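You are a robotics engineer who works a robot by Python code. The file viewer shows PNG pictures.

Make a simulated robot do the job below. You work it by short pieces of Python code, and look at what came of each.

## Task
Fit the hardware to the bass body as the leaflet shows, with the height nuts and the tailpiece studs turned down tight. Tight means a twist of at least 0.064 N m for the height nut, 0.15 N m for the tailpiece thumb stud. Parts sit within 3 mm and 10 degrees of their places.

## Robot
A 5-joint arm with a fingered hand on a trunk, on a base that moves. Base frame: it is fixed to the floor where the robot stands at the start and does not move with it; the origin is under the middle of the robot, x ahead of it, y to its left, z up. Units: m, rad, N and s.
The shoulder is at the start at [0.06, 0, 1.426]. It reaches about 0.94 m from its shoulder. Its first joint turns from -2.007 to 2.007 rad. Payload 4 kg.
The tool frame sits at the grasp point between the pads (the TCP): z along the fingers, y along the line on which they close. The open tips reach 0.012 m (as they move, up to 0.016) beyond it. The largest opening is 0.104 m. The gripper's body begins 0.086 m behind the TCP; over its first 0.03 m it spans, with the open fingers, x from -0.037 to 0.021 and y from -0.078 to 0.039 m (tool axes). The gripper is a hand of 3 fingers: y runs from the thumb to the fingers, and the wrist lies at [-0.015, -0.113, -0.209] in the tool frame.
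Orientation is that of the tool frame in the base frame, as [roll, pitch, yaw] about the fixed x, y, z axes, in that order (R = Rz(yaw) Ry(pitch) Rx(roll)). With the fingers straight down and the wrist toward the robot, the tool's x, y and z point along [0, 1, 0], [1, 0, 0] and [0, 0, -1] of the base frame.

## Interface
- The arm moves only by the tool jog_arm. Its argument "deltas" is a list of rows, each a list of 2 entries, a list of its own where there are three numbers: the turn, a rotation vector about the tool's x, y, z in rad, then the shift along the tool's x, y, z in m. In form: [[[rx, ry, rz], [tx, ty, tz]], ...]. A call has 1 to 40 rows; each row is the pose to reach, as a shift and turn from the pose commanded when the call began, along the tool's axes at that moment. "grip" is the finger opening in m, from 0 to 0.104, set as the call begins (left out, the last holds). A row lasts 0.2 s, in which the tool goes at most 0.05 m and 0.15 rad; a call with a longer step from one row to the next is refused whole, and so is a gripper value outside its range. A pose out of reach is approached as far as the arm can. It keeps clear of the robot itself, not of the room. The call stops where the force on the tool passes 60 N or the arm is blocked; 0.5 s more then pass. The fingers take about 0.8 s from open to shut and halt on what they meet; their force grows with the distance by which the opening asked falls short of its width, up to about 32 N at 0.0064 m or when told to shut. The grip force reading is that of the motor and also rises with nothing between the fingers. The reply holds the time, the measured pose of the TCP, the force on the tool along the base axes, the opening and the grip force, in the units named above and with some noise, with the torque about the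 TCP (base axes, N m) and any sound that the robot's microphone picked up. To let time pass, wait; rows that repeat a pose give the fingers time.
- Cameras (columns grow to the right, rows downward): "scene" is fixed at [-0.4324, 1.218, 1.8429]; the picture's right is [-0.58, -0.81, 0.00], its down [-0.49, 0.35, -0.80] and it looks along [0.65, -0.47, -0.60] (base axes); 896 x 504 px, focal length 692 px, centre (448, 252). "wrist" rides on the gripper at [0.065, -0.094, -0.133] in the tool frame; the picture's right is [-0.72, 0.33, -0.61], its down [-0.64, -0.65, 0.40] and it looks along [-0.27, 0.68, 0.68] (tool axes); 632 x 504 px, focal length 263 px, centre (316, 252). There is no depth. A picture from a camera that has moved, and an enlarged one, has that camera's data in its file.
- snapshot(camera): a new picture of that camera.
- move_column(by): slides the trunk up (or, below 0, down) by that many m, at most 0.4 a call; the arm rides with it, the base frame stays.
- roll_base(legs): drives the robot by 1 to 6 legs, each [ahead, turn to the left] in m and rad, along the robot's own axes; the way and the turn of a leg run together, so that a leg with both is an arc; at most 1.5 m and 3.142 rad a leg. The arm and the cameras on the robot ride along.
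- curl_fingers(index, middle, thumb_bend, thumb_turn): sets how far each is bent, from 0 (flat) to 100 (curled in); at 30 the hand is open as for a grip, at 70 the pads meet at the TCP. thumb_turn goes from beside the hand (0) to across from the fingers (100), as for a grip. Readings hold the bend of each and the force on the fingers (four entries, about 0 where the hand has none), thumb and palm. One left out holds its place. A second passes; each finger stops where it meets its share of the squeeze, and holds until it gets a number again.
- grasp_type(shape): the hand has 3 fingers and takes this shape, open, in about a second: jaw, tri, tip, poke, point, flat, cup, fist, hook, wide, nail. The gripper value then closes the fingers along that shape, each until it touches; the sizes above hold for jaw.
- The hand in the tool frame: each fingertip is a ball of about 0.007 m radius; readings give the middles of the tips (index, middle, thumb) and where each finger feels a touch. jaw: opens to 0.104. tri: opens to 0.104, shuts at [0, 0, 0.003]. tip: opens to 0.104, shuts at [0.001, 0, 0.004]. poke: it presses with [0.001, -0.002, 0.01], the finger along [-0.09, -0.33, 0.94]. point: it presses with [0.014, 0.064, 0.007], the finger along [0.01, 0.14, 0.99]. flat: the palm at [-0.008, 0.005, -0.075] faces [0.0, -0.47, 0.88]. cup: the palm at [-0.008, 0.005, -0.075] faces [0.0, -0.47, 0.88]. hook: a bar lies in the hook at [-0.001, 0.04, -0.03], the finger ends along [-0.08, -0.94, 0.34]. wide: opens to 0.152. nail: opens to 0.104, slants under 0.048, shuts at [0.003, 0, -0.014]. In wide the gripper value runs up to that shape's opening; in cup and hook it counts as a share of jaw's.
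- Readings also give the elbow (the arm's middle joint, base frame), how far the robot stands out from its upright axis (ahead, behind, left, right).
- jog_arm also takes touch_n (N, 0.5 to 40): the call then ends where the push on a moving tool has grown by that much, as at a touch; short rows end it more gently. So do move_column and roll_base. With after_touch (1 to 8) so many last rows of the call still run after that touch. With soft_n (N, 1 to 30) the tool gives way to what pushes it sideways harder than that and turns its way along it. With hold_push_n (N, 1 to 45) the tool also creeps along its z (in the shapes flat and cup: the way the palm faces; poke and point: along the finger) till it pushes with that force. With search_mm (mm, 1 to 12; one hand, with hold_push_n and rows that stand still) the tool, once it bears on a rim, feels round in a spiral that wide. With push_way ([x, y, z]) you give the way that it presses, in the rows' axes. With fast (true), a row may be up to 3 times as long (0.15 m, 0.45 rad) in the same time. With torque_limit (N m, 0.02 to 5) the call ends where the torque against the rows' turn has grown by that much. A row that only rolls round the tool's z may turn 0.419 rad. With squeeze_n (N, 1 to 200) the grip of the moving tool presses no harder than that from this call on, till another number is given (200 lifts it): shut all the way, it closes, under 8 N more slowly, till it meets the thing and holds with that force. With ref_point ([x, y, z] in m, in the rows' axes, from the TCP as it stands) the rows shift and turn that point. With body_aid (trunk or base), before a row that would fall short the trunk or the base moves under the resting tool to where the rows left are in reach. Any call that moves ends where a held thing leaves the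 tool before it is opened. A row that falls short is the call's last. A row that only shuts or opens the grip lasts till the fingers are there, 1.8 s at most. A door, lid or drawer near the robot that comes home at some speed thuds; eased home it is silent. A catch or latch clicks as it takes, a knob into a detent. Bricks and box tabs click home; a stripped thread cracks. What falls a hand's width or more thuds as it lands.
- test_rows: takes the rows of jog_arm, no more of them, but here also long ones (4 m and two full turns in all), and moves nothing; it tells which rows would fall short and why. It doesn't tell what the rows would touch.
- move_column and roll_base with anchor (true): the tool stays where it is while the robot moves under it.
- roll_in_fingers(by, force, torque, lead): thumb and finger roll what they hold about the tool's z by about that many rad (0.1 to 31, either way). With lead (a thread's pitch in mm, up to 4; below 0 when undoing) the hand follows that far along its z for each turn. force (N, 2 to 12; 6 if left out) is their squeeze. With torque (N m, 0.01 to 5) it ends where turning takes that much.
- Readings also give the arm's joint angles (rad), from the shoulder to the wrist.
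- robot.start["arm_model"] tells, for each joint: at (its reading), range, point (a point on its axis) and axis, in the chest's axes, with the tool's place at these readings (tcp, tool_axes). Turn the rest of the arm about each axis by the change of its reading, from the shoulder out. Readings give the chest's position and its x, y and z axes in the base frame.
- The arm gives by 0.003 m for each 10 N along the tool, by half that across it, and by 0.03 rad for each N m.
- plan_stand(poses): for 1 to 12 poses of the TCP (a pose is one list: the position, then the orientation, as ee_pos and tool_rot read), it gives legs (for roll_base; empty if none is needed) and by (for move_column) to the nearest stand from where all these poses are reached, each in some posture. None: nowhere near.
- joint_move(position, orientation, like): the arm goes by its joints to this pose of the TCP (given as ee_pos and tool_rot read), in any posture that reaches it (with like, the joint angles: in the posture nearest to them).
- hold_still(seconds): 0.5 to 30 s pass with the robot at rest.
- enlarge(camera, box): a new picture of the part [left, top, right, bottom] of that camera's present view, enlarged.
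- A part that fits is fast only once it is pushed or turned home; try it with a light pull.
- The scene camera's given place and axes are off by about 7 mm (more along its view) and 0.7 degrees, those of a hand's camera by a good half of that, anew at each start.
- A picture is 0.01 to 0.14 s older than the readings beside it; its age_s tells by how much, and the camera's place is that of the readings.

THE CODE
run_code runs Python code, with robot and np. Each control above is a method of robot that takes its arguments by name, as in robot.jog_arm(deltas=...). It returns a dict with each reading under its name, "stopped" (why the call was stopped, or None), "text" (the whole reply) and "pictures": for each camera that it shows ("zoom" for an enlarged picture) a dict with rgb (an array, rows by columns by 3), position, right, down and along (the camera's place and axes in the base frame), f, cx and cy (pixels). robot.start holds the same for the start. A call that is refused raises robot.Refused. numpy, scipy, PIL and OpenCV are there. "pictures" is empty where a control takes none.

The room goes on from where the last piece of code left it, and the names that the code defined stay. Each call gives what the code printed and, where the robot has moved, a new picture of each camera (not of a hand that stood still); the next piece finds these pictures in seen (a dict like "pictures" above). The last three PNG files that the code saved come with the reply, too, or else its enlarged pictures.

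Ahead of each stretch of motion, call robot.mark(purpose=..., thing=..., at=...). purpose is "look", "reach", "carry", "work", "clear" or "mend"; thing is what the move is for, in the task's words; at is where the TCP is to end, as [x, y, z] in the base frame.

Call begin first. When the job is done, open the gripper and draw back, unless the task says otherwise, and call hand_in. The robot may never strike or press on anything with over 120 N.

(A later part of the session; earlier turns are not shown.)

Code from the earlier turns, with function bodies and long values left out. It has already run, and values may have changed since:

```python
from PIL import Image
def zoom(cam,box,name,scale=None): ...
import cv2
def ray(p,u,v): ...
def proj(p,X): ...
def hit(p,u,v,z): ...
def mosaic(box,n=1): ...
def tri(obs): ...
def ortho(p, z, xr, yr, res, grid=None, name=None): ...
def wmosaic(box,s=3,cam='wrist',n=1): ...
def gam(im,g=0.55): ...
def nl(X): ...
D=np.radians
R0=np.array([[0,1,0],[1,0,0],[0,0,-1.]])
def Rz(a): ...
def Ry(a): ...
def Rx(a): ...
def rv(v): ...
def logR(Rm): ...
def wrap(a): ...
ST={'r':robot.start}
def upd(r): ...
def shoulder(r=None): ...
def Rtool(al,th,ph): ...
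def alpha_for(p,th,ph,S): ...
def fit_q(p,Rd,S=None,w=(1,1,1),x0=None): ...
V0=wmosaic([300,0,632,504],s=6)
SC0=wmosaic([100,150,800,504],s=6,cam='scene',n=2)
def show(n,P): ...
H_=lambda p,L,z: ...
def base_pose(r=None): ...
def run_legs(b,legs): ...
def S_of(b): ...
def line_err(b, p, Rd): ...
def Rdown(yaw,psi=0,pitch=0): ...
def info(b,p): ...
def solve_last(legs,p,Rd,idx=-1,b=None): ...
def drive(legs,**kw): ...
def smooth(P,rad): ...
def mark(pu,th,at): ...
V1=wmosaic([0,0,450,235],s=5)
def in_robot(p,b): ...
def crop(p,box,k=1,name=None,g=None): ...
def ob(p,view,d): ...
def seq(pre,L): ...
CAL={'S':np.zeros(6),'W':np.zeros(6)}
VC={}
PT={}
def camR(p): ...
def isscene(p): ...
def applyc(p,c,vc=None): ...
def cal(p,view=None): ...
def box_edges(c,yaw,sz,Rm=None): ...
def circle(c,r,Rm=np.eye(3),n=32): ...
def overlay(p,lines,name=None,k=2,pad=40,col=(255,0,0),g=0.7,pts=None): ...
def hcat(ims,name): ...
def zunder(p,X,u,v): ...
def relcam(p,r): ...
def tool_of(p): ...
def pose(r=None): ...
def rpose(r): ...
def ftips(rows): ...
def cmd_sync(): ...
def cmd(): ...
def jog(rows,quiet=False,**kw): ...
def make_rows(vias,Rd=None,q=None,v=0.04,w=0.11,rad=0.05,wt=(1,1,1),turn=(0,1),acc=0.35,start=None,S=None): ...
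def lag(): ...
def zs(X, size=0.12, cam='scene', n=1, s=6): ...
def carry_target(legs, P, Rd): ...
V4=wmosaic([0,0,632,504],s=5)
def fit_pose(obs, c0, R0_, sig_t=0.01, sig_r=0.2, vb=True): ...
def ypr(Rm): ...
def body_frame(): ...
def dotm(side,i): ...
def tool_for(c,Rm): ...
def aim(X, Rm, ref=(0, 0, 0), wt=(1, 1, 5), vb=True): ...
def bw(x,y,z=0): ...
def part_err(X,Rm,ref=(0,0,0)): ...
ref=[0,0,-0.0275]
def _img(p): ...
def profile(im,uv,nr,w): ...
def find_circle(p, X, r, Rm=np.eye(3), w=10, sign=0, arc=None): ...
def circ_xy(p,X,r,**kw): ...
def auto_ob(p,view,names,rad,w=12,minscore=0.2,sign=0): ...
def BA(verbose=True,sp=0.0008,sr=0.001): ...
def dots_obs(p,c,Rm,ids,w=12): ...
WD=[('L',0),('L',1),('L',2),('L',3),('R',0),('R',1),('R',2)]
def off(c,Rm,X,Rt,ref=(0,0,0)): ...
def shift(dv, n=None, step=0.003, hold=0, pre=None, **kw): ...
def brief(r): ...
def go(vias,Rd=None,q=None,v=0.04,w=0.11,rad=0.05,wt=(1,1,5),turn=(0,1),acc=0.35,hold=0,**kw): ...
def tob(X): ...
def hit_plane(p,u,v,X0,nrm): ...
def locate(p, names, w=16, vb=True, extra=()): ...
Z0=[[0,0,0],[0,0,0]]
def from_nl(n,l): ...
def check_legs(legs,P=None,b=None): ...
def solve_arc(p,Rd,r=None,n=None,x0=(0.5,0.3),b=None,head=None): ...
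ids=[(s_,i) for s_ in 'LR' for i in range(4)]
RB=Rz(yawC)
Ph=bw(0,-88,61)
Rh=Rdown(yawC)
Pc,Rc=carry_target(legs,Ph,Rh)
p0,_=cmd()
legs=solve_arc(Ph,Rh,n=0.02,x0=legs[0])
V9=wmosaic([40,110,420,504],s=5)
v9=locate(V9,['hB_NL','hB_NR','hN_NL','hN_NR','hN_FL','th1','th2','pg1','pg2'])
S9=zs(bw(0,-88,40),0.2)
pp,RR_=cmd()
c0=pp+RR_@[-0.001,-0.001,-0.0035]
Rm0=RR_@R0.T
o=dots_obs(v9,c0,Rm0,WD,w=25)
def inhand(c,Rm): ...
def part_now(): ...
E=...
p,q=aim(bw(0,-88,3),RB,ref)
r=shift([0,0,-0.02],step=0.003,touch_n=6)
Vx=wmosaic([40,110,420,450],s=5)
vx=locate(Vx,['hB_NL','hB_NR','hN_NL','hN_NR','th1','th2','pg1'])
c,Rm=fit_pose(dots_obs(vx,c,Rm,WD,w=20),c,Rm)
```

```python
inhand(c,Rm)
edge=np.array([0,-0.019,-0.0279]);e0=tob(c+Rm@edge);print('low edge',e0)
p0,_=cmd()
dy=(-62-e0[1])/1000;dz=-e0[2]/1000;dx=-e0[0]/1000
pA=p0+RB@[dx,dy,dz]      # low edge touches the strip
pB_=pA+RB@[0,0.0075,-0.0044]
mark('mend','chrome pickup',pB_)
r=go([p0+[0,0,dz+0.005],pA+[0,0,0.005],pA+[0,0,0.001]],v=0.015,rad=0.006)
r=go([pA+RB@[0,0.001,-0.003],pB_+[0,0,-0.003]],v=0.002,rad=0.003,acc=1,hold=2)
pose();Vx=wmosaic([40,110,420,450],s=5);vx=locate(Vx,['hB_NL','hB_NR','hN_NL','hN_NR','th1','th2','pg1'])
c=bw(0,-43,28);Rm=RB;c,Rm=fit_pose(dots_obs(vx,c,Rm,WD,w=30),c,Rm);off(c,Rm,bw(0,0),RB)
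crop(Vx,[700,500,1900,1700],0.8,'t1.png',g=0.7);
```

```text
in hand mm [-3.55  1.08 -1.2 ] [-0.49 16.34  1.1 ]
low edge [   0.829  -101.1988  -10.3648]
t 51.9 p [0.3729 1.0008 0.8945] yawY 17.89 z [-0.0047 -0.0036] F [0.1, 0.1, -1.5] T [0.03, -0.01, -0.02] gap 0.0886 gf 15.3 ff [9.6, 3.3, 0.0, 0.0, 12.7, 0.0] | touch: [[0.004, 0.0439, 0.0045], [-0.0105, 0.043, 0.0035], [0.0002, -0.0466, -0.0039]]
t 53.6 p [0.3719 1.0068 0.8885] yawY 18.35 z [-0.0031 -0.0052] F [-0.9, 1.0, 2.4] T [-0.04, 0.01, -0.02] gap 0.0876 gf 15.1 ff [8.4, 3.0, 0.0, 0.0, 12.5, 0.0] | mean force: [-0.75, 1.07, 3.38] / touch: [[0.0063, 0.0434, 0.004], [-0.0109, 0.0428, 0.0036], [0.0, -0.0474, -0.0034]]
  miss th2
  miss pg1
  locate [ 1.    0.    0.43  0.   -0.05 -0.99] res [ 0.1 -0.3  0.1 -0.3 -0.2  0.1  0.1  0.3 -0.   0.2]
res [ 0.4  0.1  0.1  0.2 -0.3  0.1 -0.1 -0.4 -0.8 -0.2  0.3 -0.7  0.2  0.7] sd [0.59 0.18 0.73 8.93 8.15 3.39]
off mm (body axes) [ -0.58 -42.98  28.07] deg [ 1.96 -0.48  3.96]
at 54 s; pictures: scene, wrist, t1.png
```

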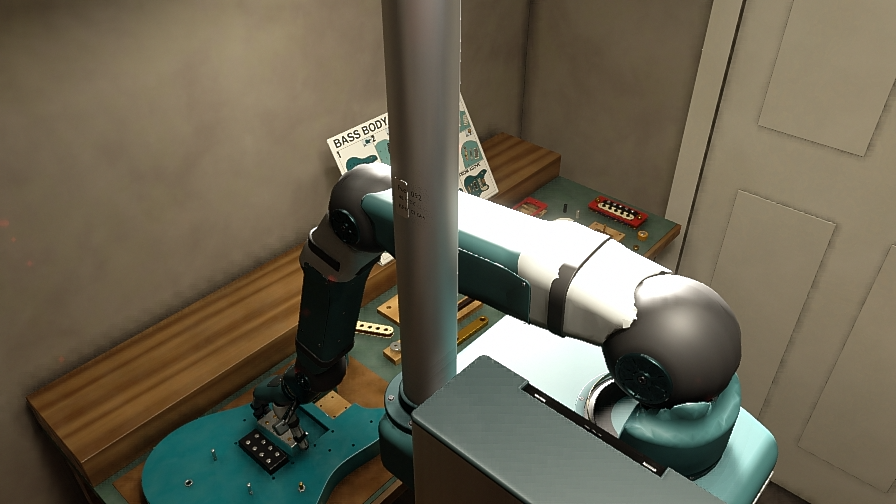

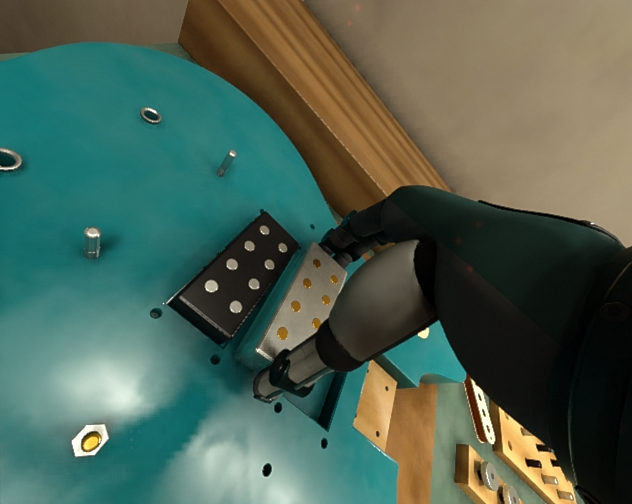

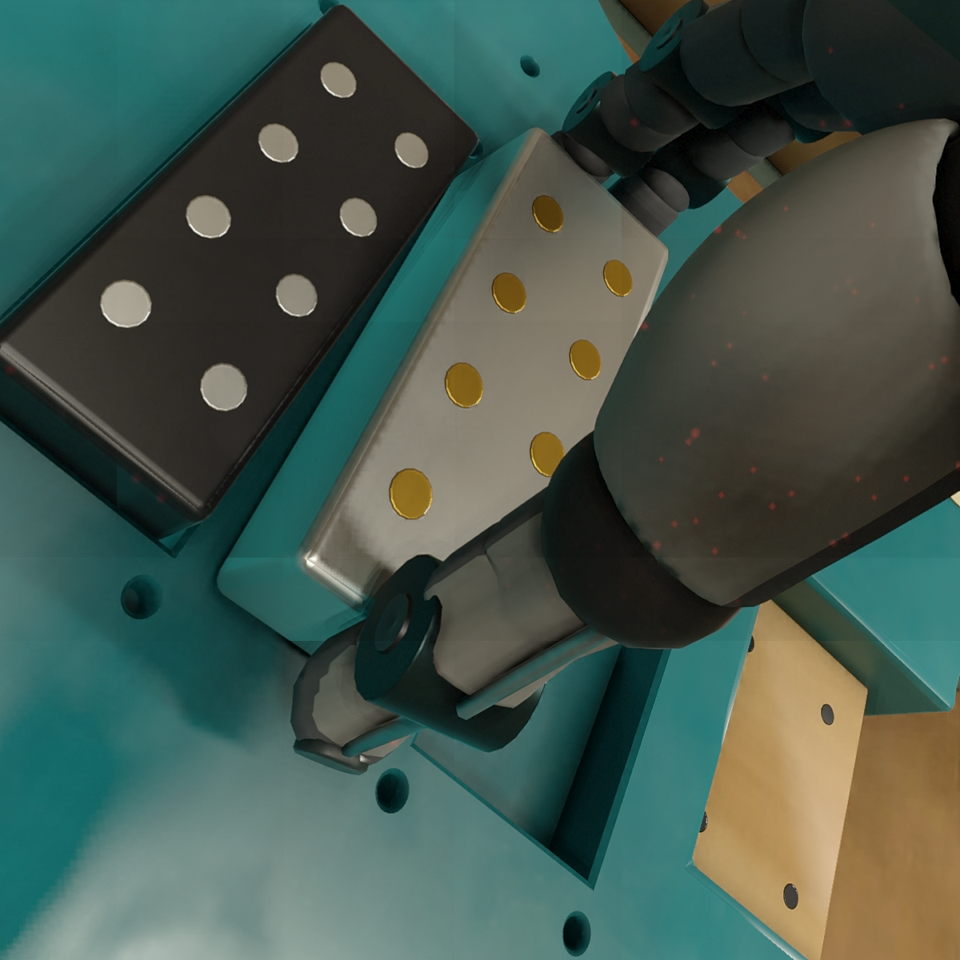

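```python
p0,_=cmd()
r=shift(RB@[0,0.0006,-0.003],n=2,hold=1)
pose();Vx=wmosaic([150,160,400,450],s=5);vx=locate(Vx,['hB_NL','hB_NR','hN_NL','hN_NR','th1'])
c,Rm=fit_pose(dots_obs(vx,c,Rm,WD,w=20),c,Rm);off(c,Rm,bw(0,0),RB)
Sx=zs(c,0.16);sx=cal(Sx)
c,Rm=fit_pose(dots_obs(vx,c,Rm,WD,w=6)+dots_obs(sx,c,Rm,[('L',0),('L',3)],w=6),c,Rm);off(c,Rm,bw(0,0),RB)
E=box_edges(c+Rm@[0,0,-0.0141],0,np.array([0.089,0.038,0.0274]),Rm)+[circle(c+Rm@np.array(dotm(*k)),0.003,Rm) for k in ids]
hcat([overlay(vx,E,k=1.2),overlay(sx,E,k=2.5)],'t1.png')
```

```text
t 54.3 p [0.371  1.0079 0.8871] yawY 18.46 z [-0.0012 -0.0015] F [-1.6, 1.5, 7.5] T [-0.05, 0.06, -0.05] gap 0.0875 gf 14.3 ff [8.3, 2.8, 0.0, 0.0, 12.9, 0.0] | touch: [[0.0057, 0.0424, 0.0048], [-0.0113, 0.0436, 0.0046], [-0.0002, -0.047, -0.0053]]
  locate [-0.33  0.47  0.04  0.47 -0.05 -0.27] res [-0.  -0.1  0.4 -0.1 -0.1  0.3 -0.4  0.1  0.1 -0.3]
res [ 0.4  0.1 -0.1  0.1 -0.3 -0.1  0.1 -0.1 -0.1 -0.1 -0.5 -0.3  0.5  0.4] sd [0.58 0.18 0.71 8.97 8.08 3.21]
off mm (body axes) [ -0.62 -42.48  27.8 ] deg [ 0.03 -0.4   4.17]
res [ 0.1 -0.1 -0.2  0.1 -0.5  0.3  0.4 -0.8 -0.3 -0.1  0.7 -0.6 -0.3  1.1  0.  -0.1  0.4  0. ] sd [0.55 0.16 0.66 8.76 7.16 3.09]
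off mm (body axes) [ -0.98 -42.26  28.16] deg [ 0.29 -0.35  4.11]
at 54 s; pictures: scene, wrist, t1.png
```

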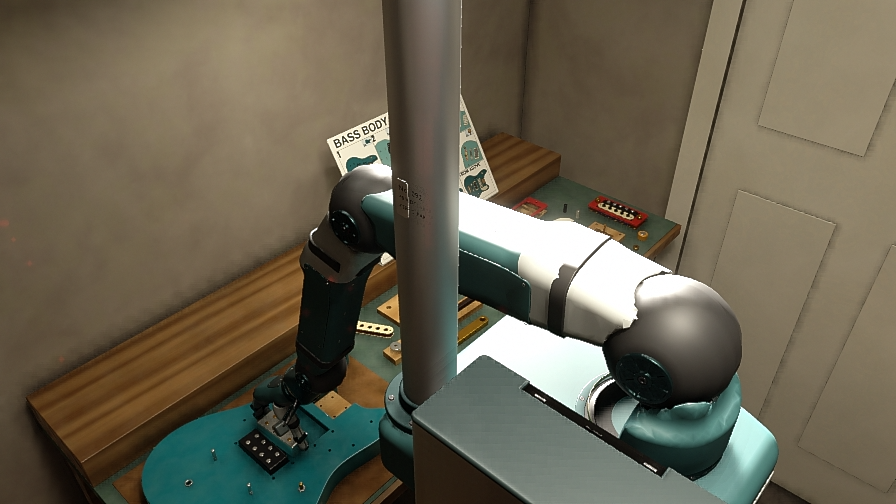

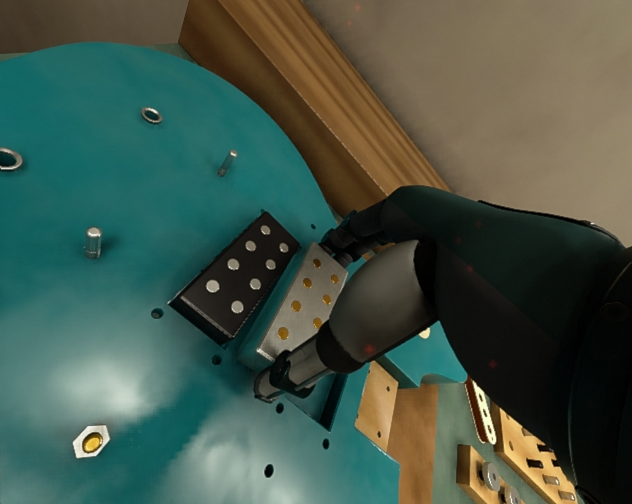

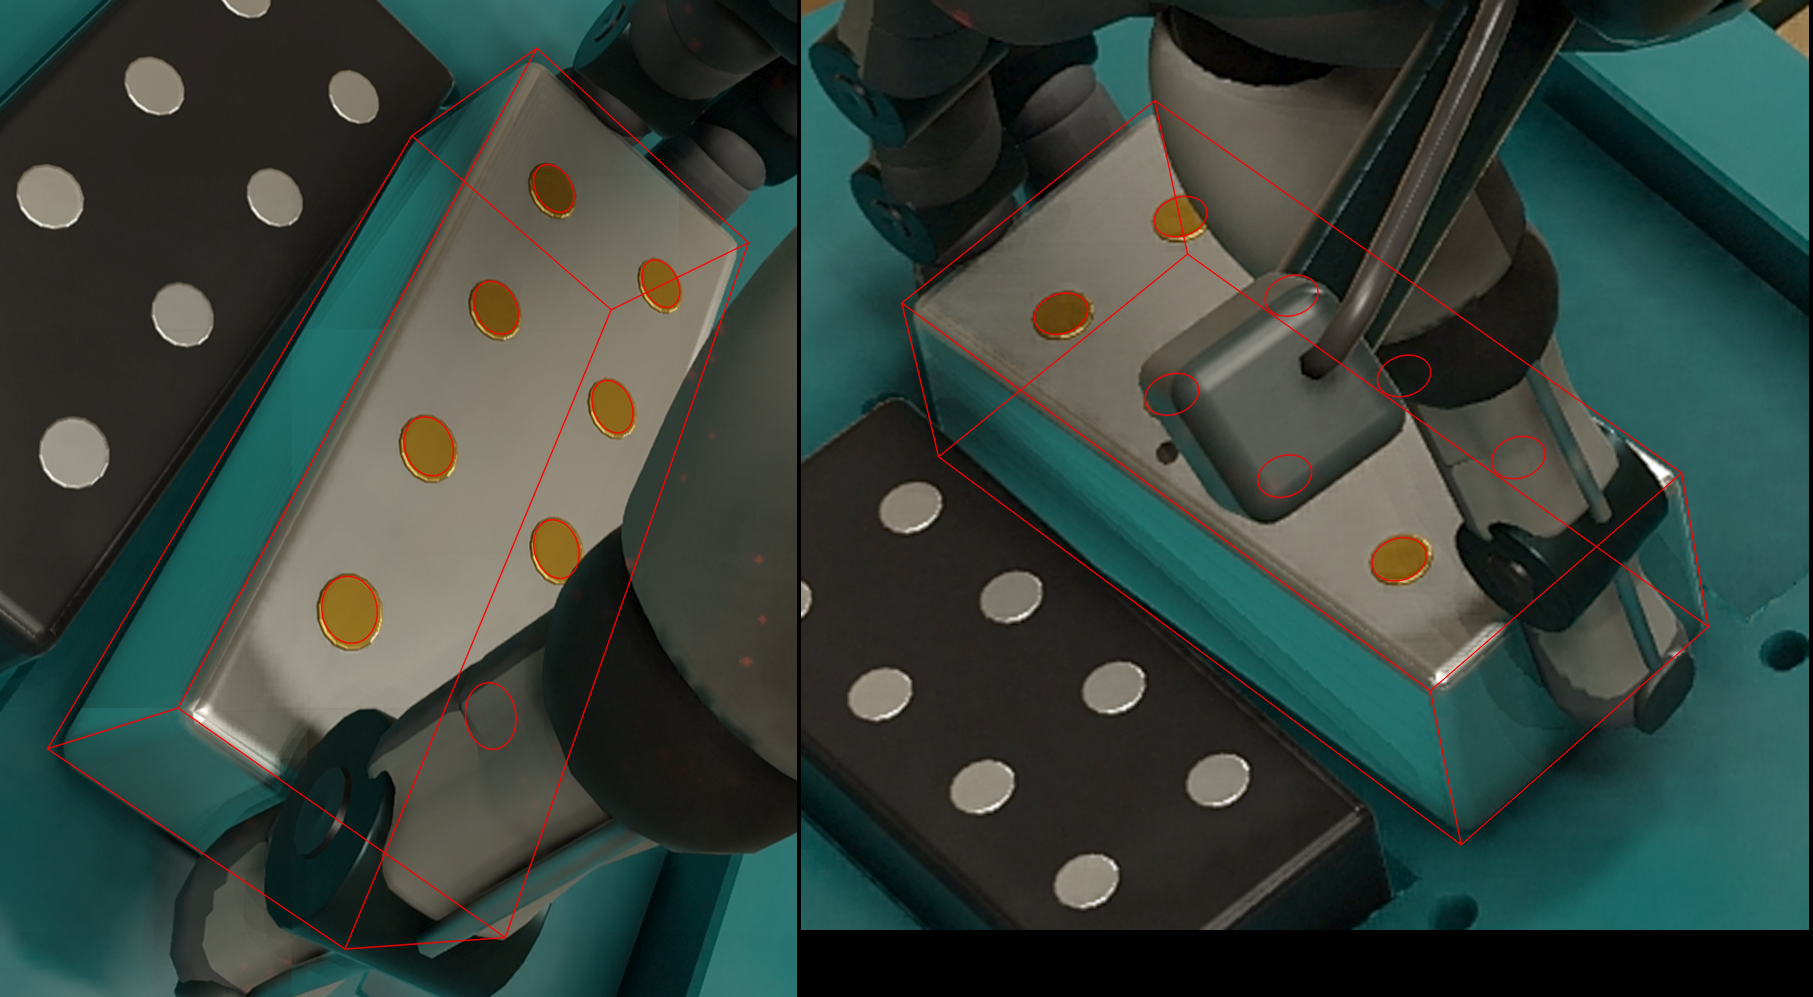

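```python
def dots_obs(p,c,Rm,ids,w=12):
    o=[]
    for s_,i in ids:
        f=find_circle(p,c+Rm@np.array(dotm(s_,i)),0.0034,Rm,w=w)
        if f: o.append((p,dotm(s_,i),*f[0]))
    return o
def tool_seen():
    pp,RR_=pose();k=VC['now'];w=np.array(ST['w']['position']);return w+k[:3]+rv(k[3:])@(pp-w),rv(k[3:])@RR_
def inhand_seen(c,Rm):
    pp,RR_=tool_seen();ST['ih']=(RR_.T@(c-pp),RR_.T@Rm);print('in hand (seen) mm',np.round(ST['ih'][0]*1000,2),np.round(np.degrees(logR(ST['ih'][1]@R0.T)),2),'lag mm',np.round(RB.T@(pp-cmd()[0])*1000,2))
c,Rm=fit_pose(dots_obs(vx,c,Rm,WD,w=6)+dots_obs(sx,c,Rm,[('L',0),('L',3)],w=6),c,Rm);off(c,Rm,bw(0,0),RB)
inhand_seen(c,Rm)
ref=[0,0,-0.0279]
p,q=aim(bw(0,-88,2),RB,ref);p0,_=cmd()
mark('carry','chrome pickup',p-[0,0,0.0155])
r=go([np.r_[p0[:2],p[2]+0.003],p+[0,0,0.003],p],q=q,v=0.015,rad=0.006)
def meas_pickup(target,names,sids):
    pose();Vx=wmosaic([130,160,400,450],s=5);vx=locate(Vx,names)
    c,Rm=part_now();Sx=zs(c,0.16);sx=cal(Sx)
    c,Rm=fit_pose(dots_obs(vx,c,Rm,WD,w=15)+dots_obs(sx,c,Rm,sids,w=8),c,Rm);e=off(c,Rm,target,RB,ref)
    E=box_edges(c+Rm@[0,0,-0.0141],0,np.array([0.089,0.038,0.0274]),Rm)+[circle(c+Rm@np.array(dotm(*k)),0.0034,Rm) for k in ids]
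    hcat([overlay(vx,E,k=1.2),overlay(sx,E,k=2.5)],'t1.png');inhand_seen(c,Rm);return c,Rm,e
c,Rm,e=meas_pickup(bw(0,-88),['hB_NR','hN_NL','hN_NR','th1','th2','pg1'],[('L',2),('L',3)])
```

```text
res [-0.1 -0.2 -0.4  0.3  0.5 -1.1  0.   0.3  0.5 -0.  -0.   0.5 -0.3 -0.3  0.2  0.3  0.7  0. ] sd [0.52 0.16 0.64 8.49 7.01 3.08]
off mm (body axes) [ -1.6  -42.03  28.78] deg [ 0.92 -0.15  4.21]
in hand (seen) mm [-0.69 -1.31 -4.68] [-0.36  1.04  0.26] lag mm [ 0.67 -1.29  3.58]
aim [0.3841 0.9628 0.8892] resid deg [0.71 0.18 0.02]
t 56.1 p [0.3849 0.9631 0.8889] yawY 14.11 z [-0.0032 -0.006 ] F [-1.3, 0.2, -0.4] T [0.01, -0.07, 0.03] gap 0.0876 gf 14.8 ff [8.7, 3.0, 0.1, 0.0, 12.8, 0.1] | touch: [[0.0057, 0.0428, 0.0039], [-0.0112, 0.0427, 0.0043], [-0.0006, -0.0467, -0.0037]]
  locate [-0.03  0.86 -1.11  0.04  0.82  0.36] res [-0.1 -0.4  0.3 -0.1 -0.1 -0.1 -0.4 -0.  -0.3  0.4  0.2  0.3]
res [-0.7  0.2  0.6  0.1  0.1  0.5 -0.4 -0.6 -0.1 -0.5  0.3  0.1 -0.2  0.5 -0.9 -1.8  0.8  0.2] sd [0.49 0.19 0.61 8.74 6.6  3.08]
off mm (body axes) [1.43 0.45 0.91] deg [ 2.79 -0.26  0.51]
in hand (seen) mm [-1.49 -0.93 -3.48] [-0.59  3.07 -0.26] lag mm [0.94 0.26 0.08]
at 56 s; pictures: scene, wrist, t1.png
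```

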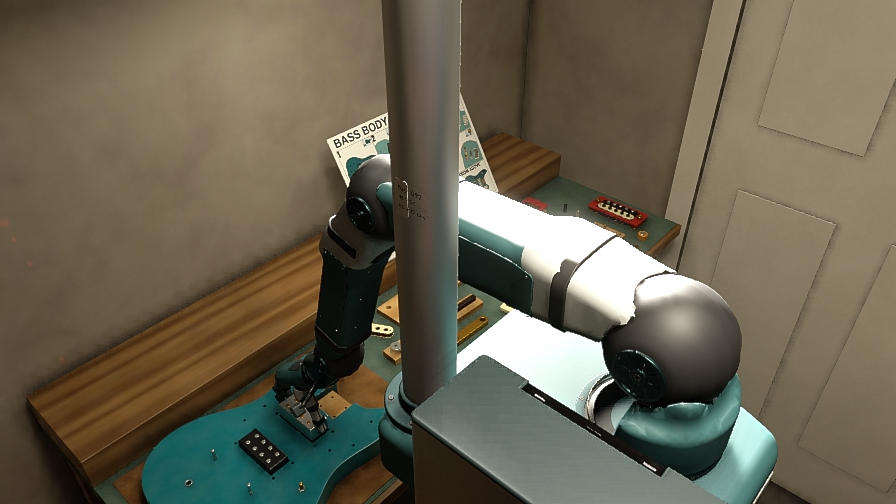

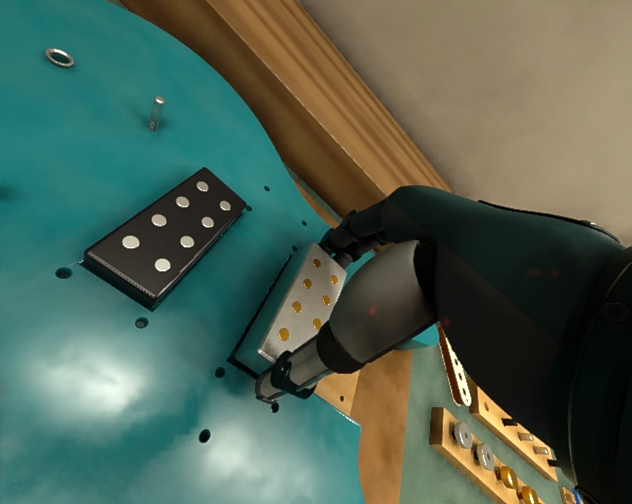

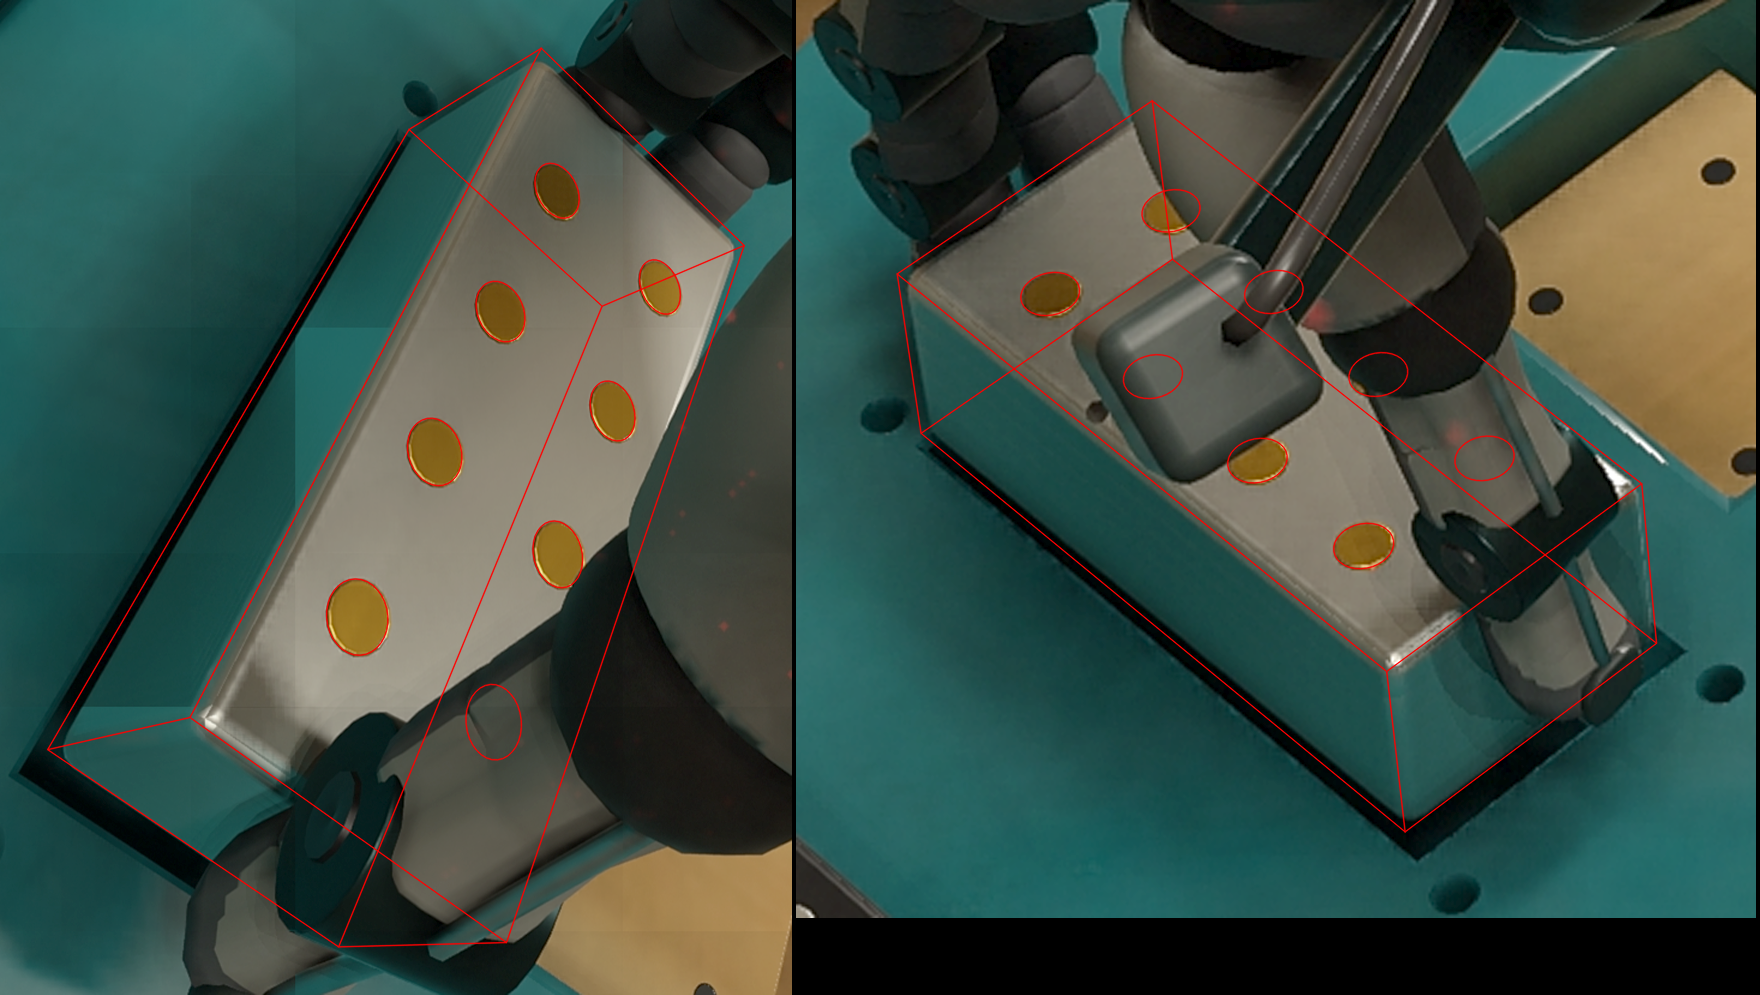

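```python
def dots_obs(p,c,Rm,ids,w=12,r=0.00285):
    o=[]
    for s_,i in ids:
        f=find_circle(p,c+Rm@np.array(dotm(s_,i)),r,Rm,w=w)
        if f: o.append((p,dotm(s_,i),*f[0]))
    return o
Vx=wmosaic([200,220,380,420],s=6,n=2);vx=applyc(Vx,CAL['W'],VC['now']);Sx=zs(c,0.16,n=3);sx=cal(Sx)
for rr in (0.0028,0.003,0.0034):
    c_,Rm_=fit_pose(dots_obs(vx,c,Rm,WD[:6],w=8,r=rr),c,Rm,vb=True);off(c_,Rm_,bw(0,-88),RB,ref)
print([np.round(find_circle(vx,c+Rm@np.array(dotm(*k)),0.003,Rm,w=6)[1]*1000,2) for k in WD])
def rect(cx,cy,z,a,b): return np.array([bw(cx+i*a,cy+j*b,z) for i,j in((1,1),(1,-1),(-1,-1),(-1,1),(1,1))])
E=[rect(0,-88,0,46.3,20.3),rect(0,-88,-0.8,45.5,19.5)]
hcat([overlay(vx,E,k=1.3,col=(255,255,0),g=0.5),overlay(sx,E,k=3,col=(255,255,0),g=0.5)],'t1.png')
```

```text
res [ 0.1 -1.3 -0.3  0.1 -0.6  1.7  0.5 -1.4  0.  -0.2  0.3  1.1] sd [0.66 0.24 0.83 9.17 8.53 3.35]
off mm (body axes) [0.47 0.78 2.06] deg [ 2.83 -0.07  0.57]
res [-0.2  0.2  0.9 -0.1 -0.3  0.  -0.2  0.1 -0.6  0.   0.5 -0.3] sd [0.6  0.22 0.76 9.29 8.01 3.05]
off mm (body axes) [1.6  0.26 0.83] deg [ 2.55 -0.37  0.48]
res [-0.5  0.1  0.7 -0.1  0.4  0.5 -0.5 -0.4 -0.4 -0.7  0.4  0.6] sd [0.62 0.22 0.78 9.18 8.2  3.18]
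off mm (body axes) [1.07 0.65 1.32] deg [ 2.84 -0.1   0.42]
[np.float64(3.27), np.float64(3.33), np.float64(3.33), np.float64(3.33), np.float64(3.27), np.float64(3.33), np.float64(3.33)]
at 56 s; pictures: none, as the robot has not moved
```

View /workdir/runs/start0/t1.png

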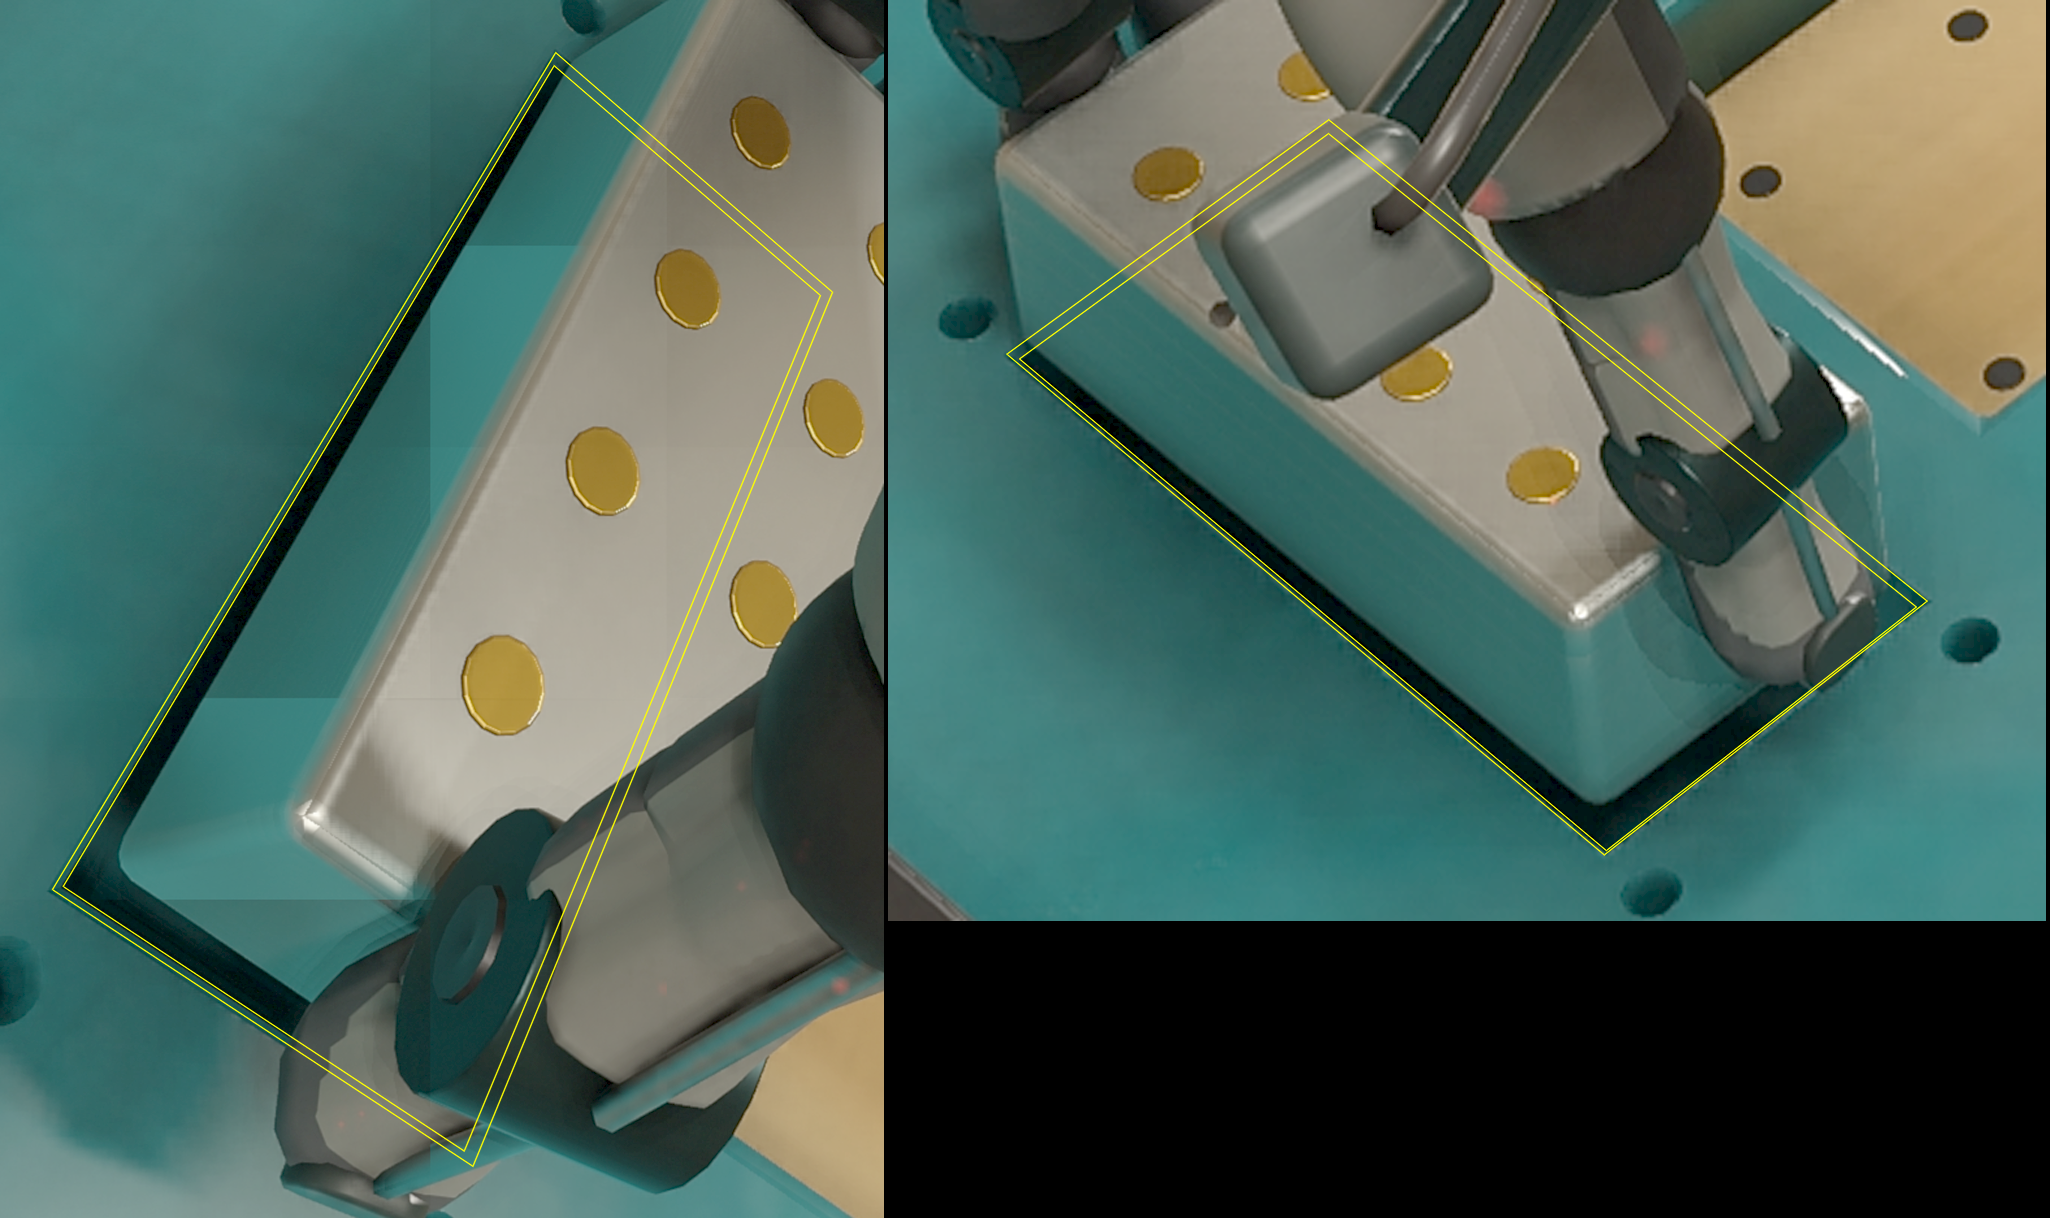

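```python
def nudge(dv,dyaw=0.0,**kw):
    p0,Rc=cmd();return go([p0+np.asarray(dv)],Rd=Rz(dyaw)@Rc,wt=(1,1,20),**kw)
r=nudge(RB@[-0.0012,-0.0008,0],D(-0.45))
r=shift([0,0,-0.018],step=0.002,touch_n=3);print(tob(part_now()[0]))
```

```text
orient residual deg [0.3265 0.0807 0.0006]
t 56.7 p [0.384  0.9615 0.8901] yawY 13.70 z [-0.005  -0.0033] F [0.1, 0.5, -1.4] T [-0.02, 0.0, 0.02] gap 0.0886 gf 15.2 ff [9.2, 3.2, 0.0, 0.0, 12.2, 0.1] | touch: [[0.0058, 0.0433, 0.004], [-0.0108, 0.0431, 0.0045], [0.0002, -0.047, -0.0034]]
t 58.8 p [0.384  0.9627 0.8775] yawY 13.82 z [-0.0042 -0.0021] F [0.0, 0.0, -1.6] T [-0.01, -0.04, 0.02] gap 0.0873 gf 14.7 ff [9.3, 3.4, 0.0, 0.0, 12.4, 0.0] STOPPED: stopped in row 8: the force on the tool changed by as much as was asked; the commanded pose now lies on the row's line, as far along as the tool got | touch: [[0.0057, 0.0427, 0.0042], [-0.0094, 0.043, 0.0055], [0.0004, -0.0461, -0.0039]] / stopped in row 8: the force on the tool changed by as much as was asked; the commanded pose now lies on the row's line, as far along as the tool got
[ -0.5036 -90.2006  16.6879]
at 59 s; pictures: scene, wrist
```

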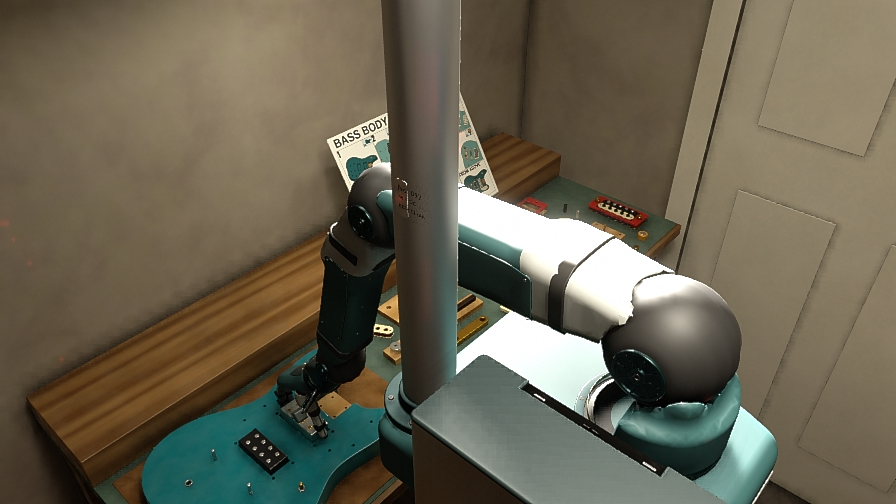

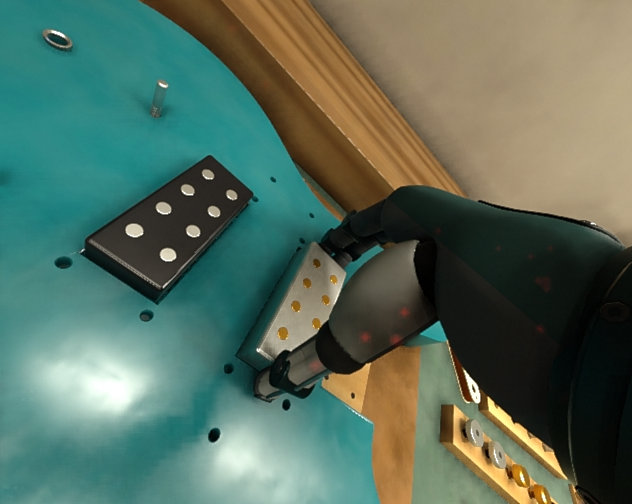

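```python
mark('work','chrome pickup',cmd()[0]-[0,0,0.002])
r=shift(RB@[0,0.001,-0.005],n=3,hold=1)
def ring_lines(c,Rm,Lo=0.116,Wo=0.052,Li=0.091,Wi=0.040,th=0.007,pl=0.007,pr=0.002):
    def rc(a,b,z): return np.array([[i*a/2,j*b/2,z] for i,j in((1,1),(1,-1),(-1,-1),(-1,1),(1,1))])@Rm.T+c
    E=[rc(Lo,Wo,0),rc(Lo,Wo,-th),rc(Li,Wi,0),rc(Li,Wi,-th)]
    for i in(1,-1):
        for j in(1,-1): E.append(circle(c+Rm@[i*0.053,j*0.02,-th-pl],pr,Rm,12))
    return E
def rect_from(names):
    P=np.array([PT[n] for n in names]);c=P.mean(0);u=np.linalg.svd(P-c)[2][0];return c,np.arctan(u[1]/u[0])
c1,y1=rect_from(['r1NL','r1NR','r1FL','r1FR']);c2,y2=rect_from(['r2NL','r2NR','r2FL','r2FR']);print(c1,np.degrees(y1),c2,np.degrees(y2))
ZT=float((PT['rkNb'][2]+PT['pbNb'][2])/2);print(ZT)
hcat([overlay(cal(V1,'V1'),ring_lines(c2,Rz(y2)),k=2,g=0.5),overlay(cal(V0,'V0'),ring_lines(c1,Rz(y1)),k=2.5,g=0.5)],'t1.png')
hcat([overlay(cal(V4,'V4'),ring_lines(c2,Rz(y2)),k=1.2,g=0.7),overlay(cal(SC0),ring_lines(c1,Rz(y1)),k=2.5,g=0.7)],'t2.png')
```

```text
t 59.7 p [0.3836 0.9626 0.8762] yawY 13.76 z [0.0086 0.0011] F [-0.8, 0.5, 7.3] T [0.06, -0.38, 0.08] gap 0.0866 gf 15.0 ff [8.9, 11.8, 0.1, 0.0, 12.8, 0.1] | touch: [[0.0057, 0.0423, 0.005], [-0.0092, 0.0465, 0.009], [0.0, -0.0473, -0.0039]]
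[0.3579 0.6639 0.8335] 2.390850454600604 [0.4534 0.3966 0.8336] -68.85447633310575
0.8192535409171968
at 60 s; pictures: scene, wrist
```

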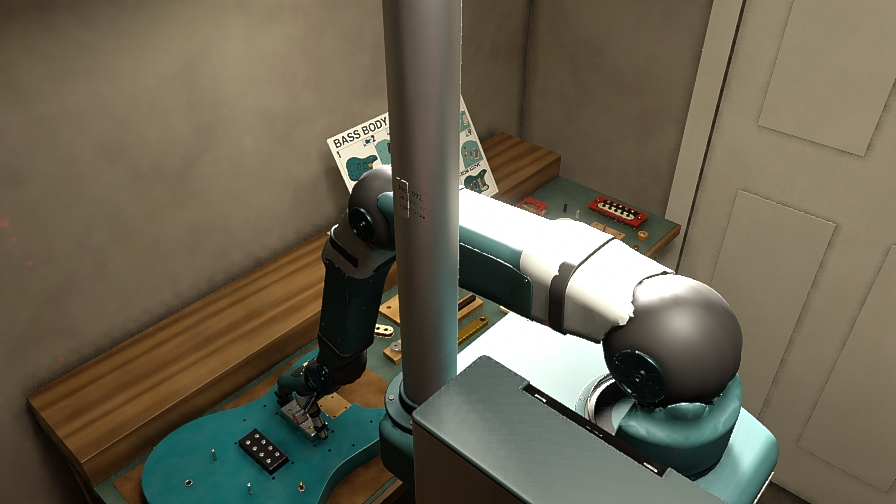

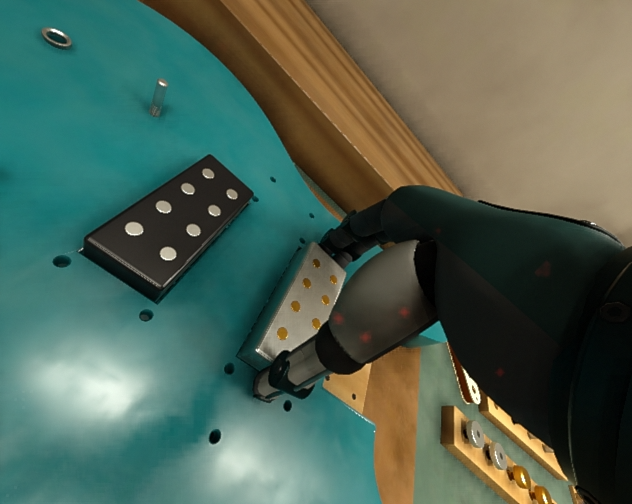

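```python
def hcat(ims,name):
    Hh=max(i.shape[0] for i in ims);out=np.hstack([np.pad(i,((0,Hh-i.shape[0]),(0,4),(0,0))) for i in ims])
    k=min(1,1990/max(out.shape[:2]))
    if k<1: out=cv2.resize(out,None,fx=k,fy=k,interpolation=cv2.INTER_AREA)
    Image.fromarray(out).save(name)
hcat([overlay(cal(V1,'V1'),ring_lines(c2,Rz(y2)),k=2,g=0.5),overlay(cal(V0,'V0'),ring_lines(c1,Rz(y1)),k=2.5,g=0.5)],'t1.png')
hcat([overlay(cal(V4,'V4'),ring_lines(c2,Rz(y2)),k=1.2,g=0.7),overlay(cal(SC0),ring_lines(c1,Rz(y1)),k=2.5,g=0.7)],'t2.png')
p0,_=cmd();print(p0)
mark('clear','chrome pickup',p0+[0,0,0.06])
r=shift([0,0,0.8775-p0[2]],n=1)
r=jog([Z0],grip=0.104,squeeze_n=200);print(r['fingertips'],r['bend'])
```

```text
[0.3833 0.9626 0.8722]
t 60.2 p [0.3844 0.9619 0.8768] yawY 13.82 z [ 0.0001 -0.0031] F [-0.8, 0.6, 0.2] T [0.0, -0.12, 0.05] gap 0.0886 gf 14.8 ff [9.4, 5.6, 0.0, 0.1, 12.2, 0.0] | touch: [[0.0063, 0.043, 0.0049], [-0.0099, 0.0452, 0.0067], [-0.0001, -0.0469, -0.0034]]
t 61.6 p [0.3843 0.9618 0.8767] yawY 13.71 z [-0.0054 -0.0013] F [0.1, 0.6, 0.3] T [0.03, 0.01, 0.0] gap 0.1013 gf 0.1 ff [0.0, 0.1, 0.0, 0.0, 0.1, 0.1] | mean force: [-0.14, 0.19, 0.18]
[[0.0062, 0.0591, 0.0036], [-0.0115, 0.0586, 0.0038], [-0.0002, -0.0593, 0.0016]] [31.0, 30.0, 30.0, 97.0]
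at 62 s; pictures: scene, wrist, t1.png, t2.png
```

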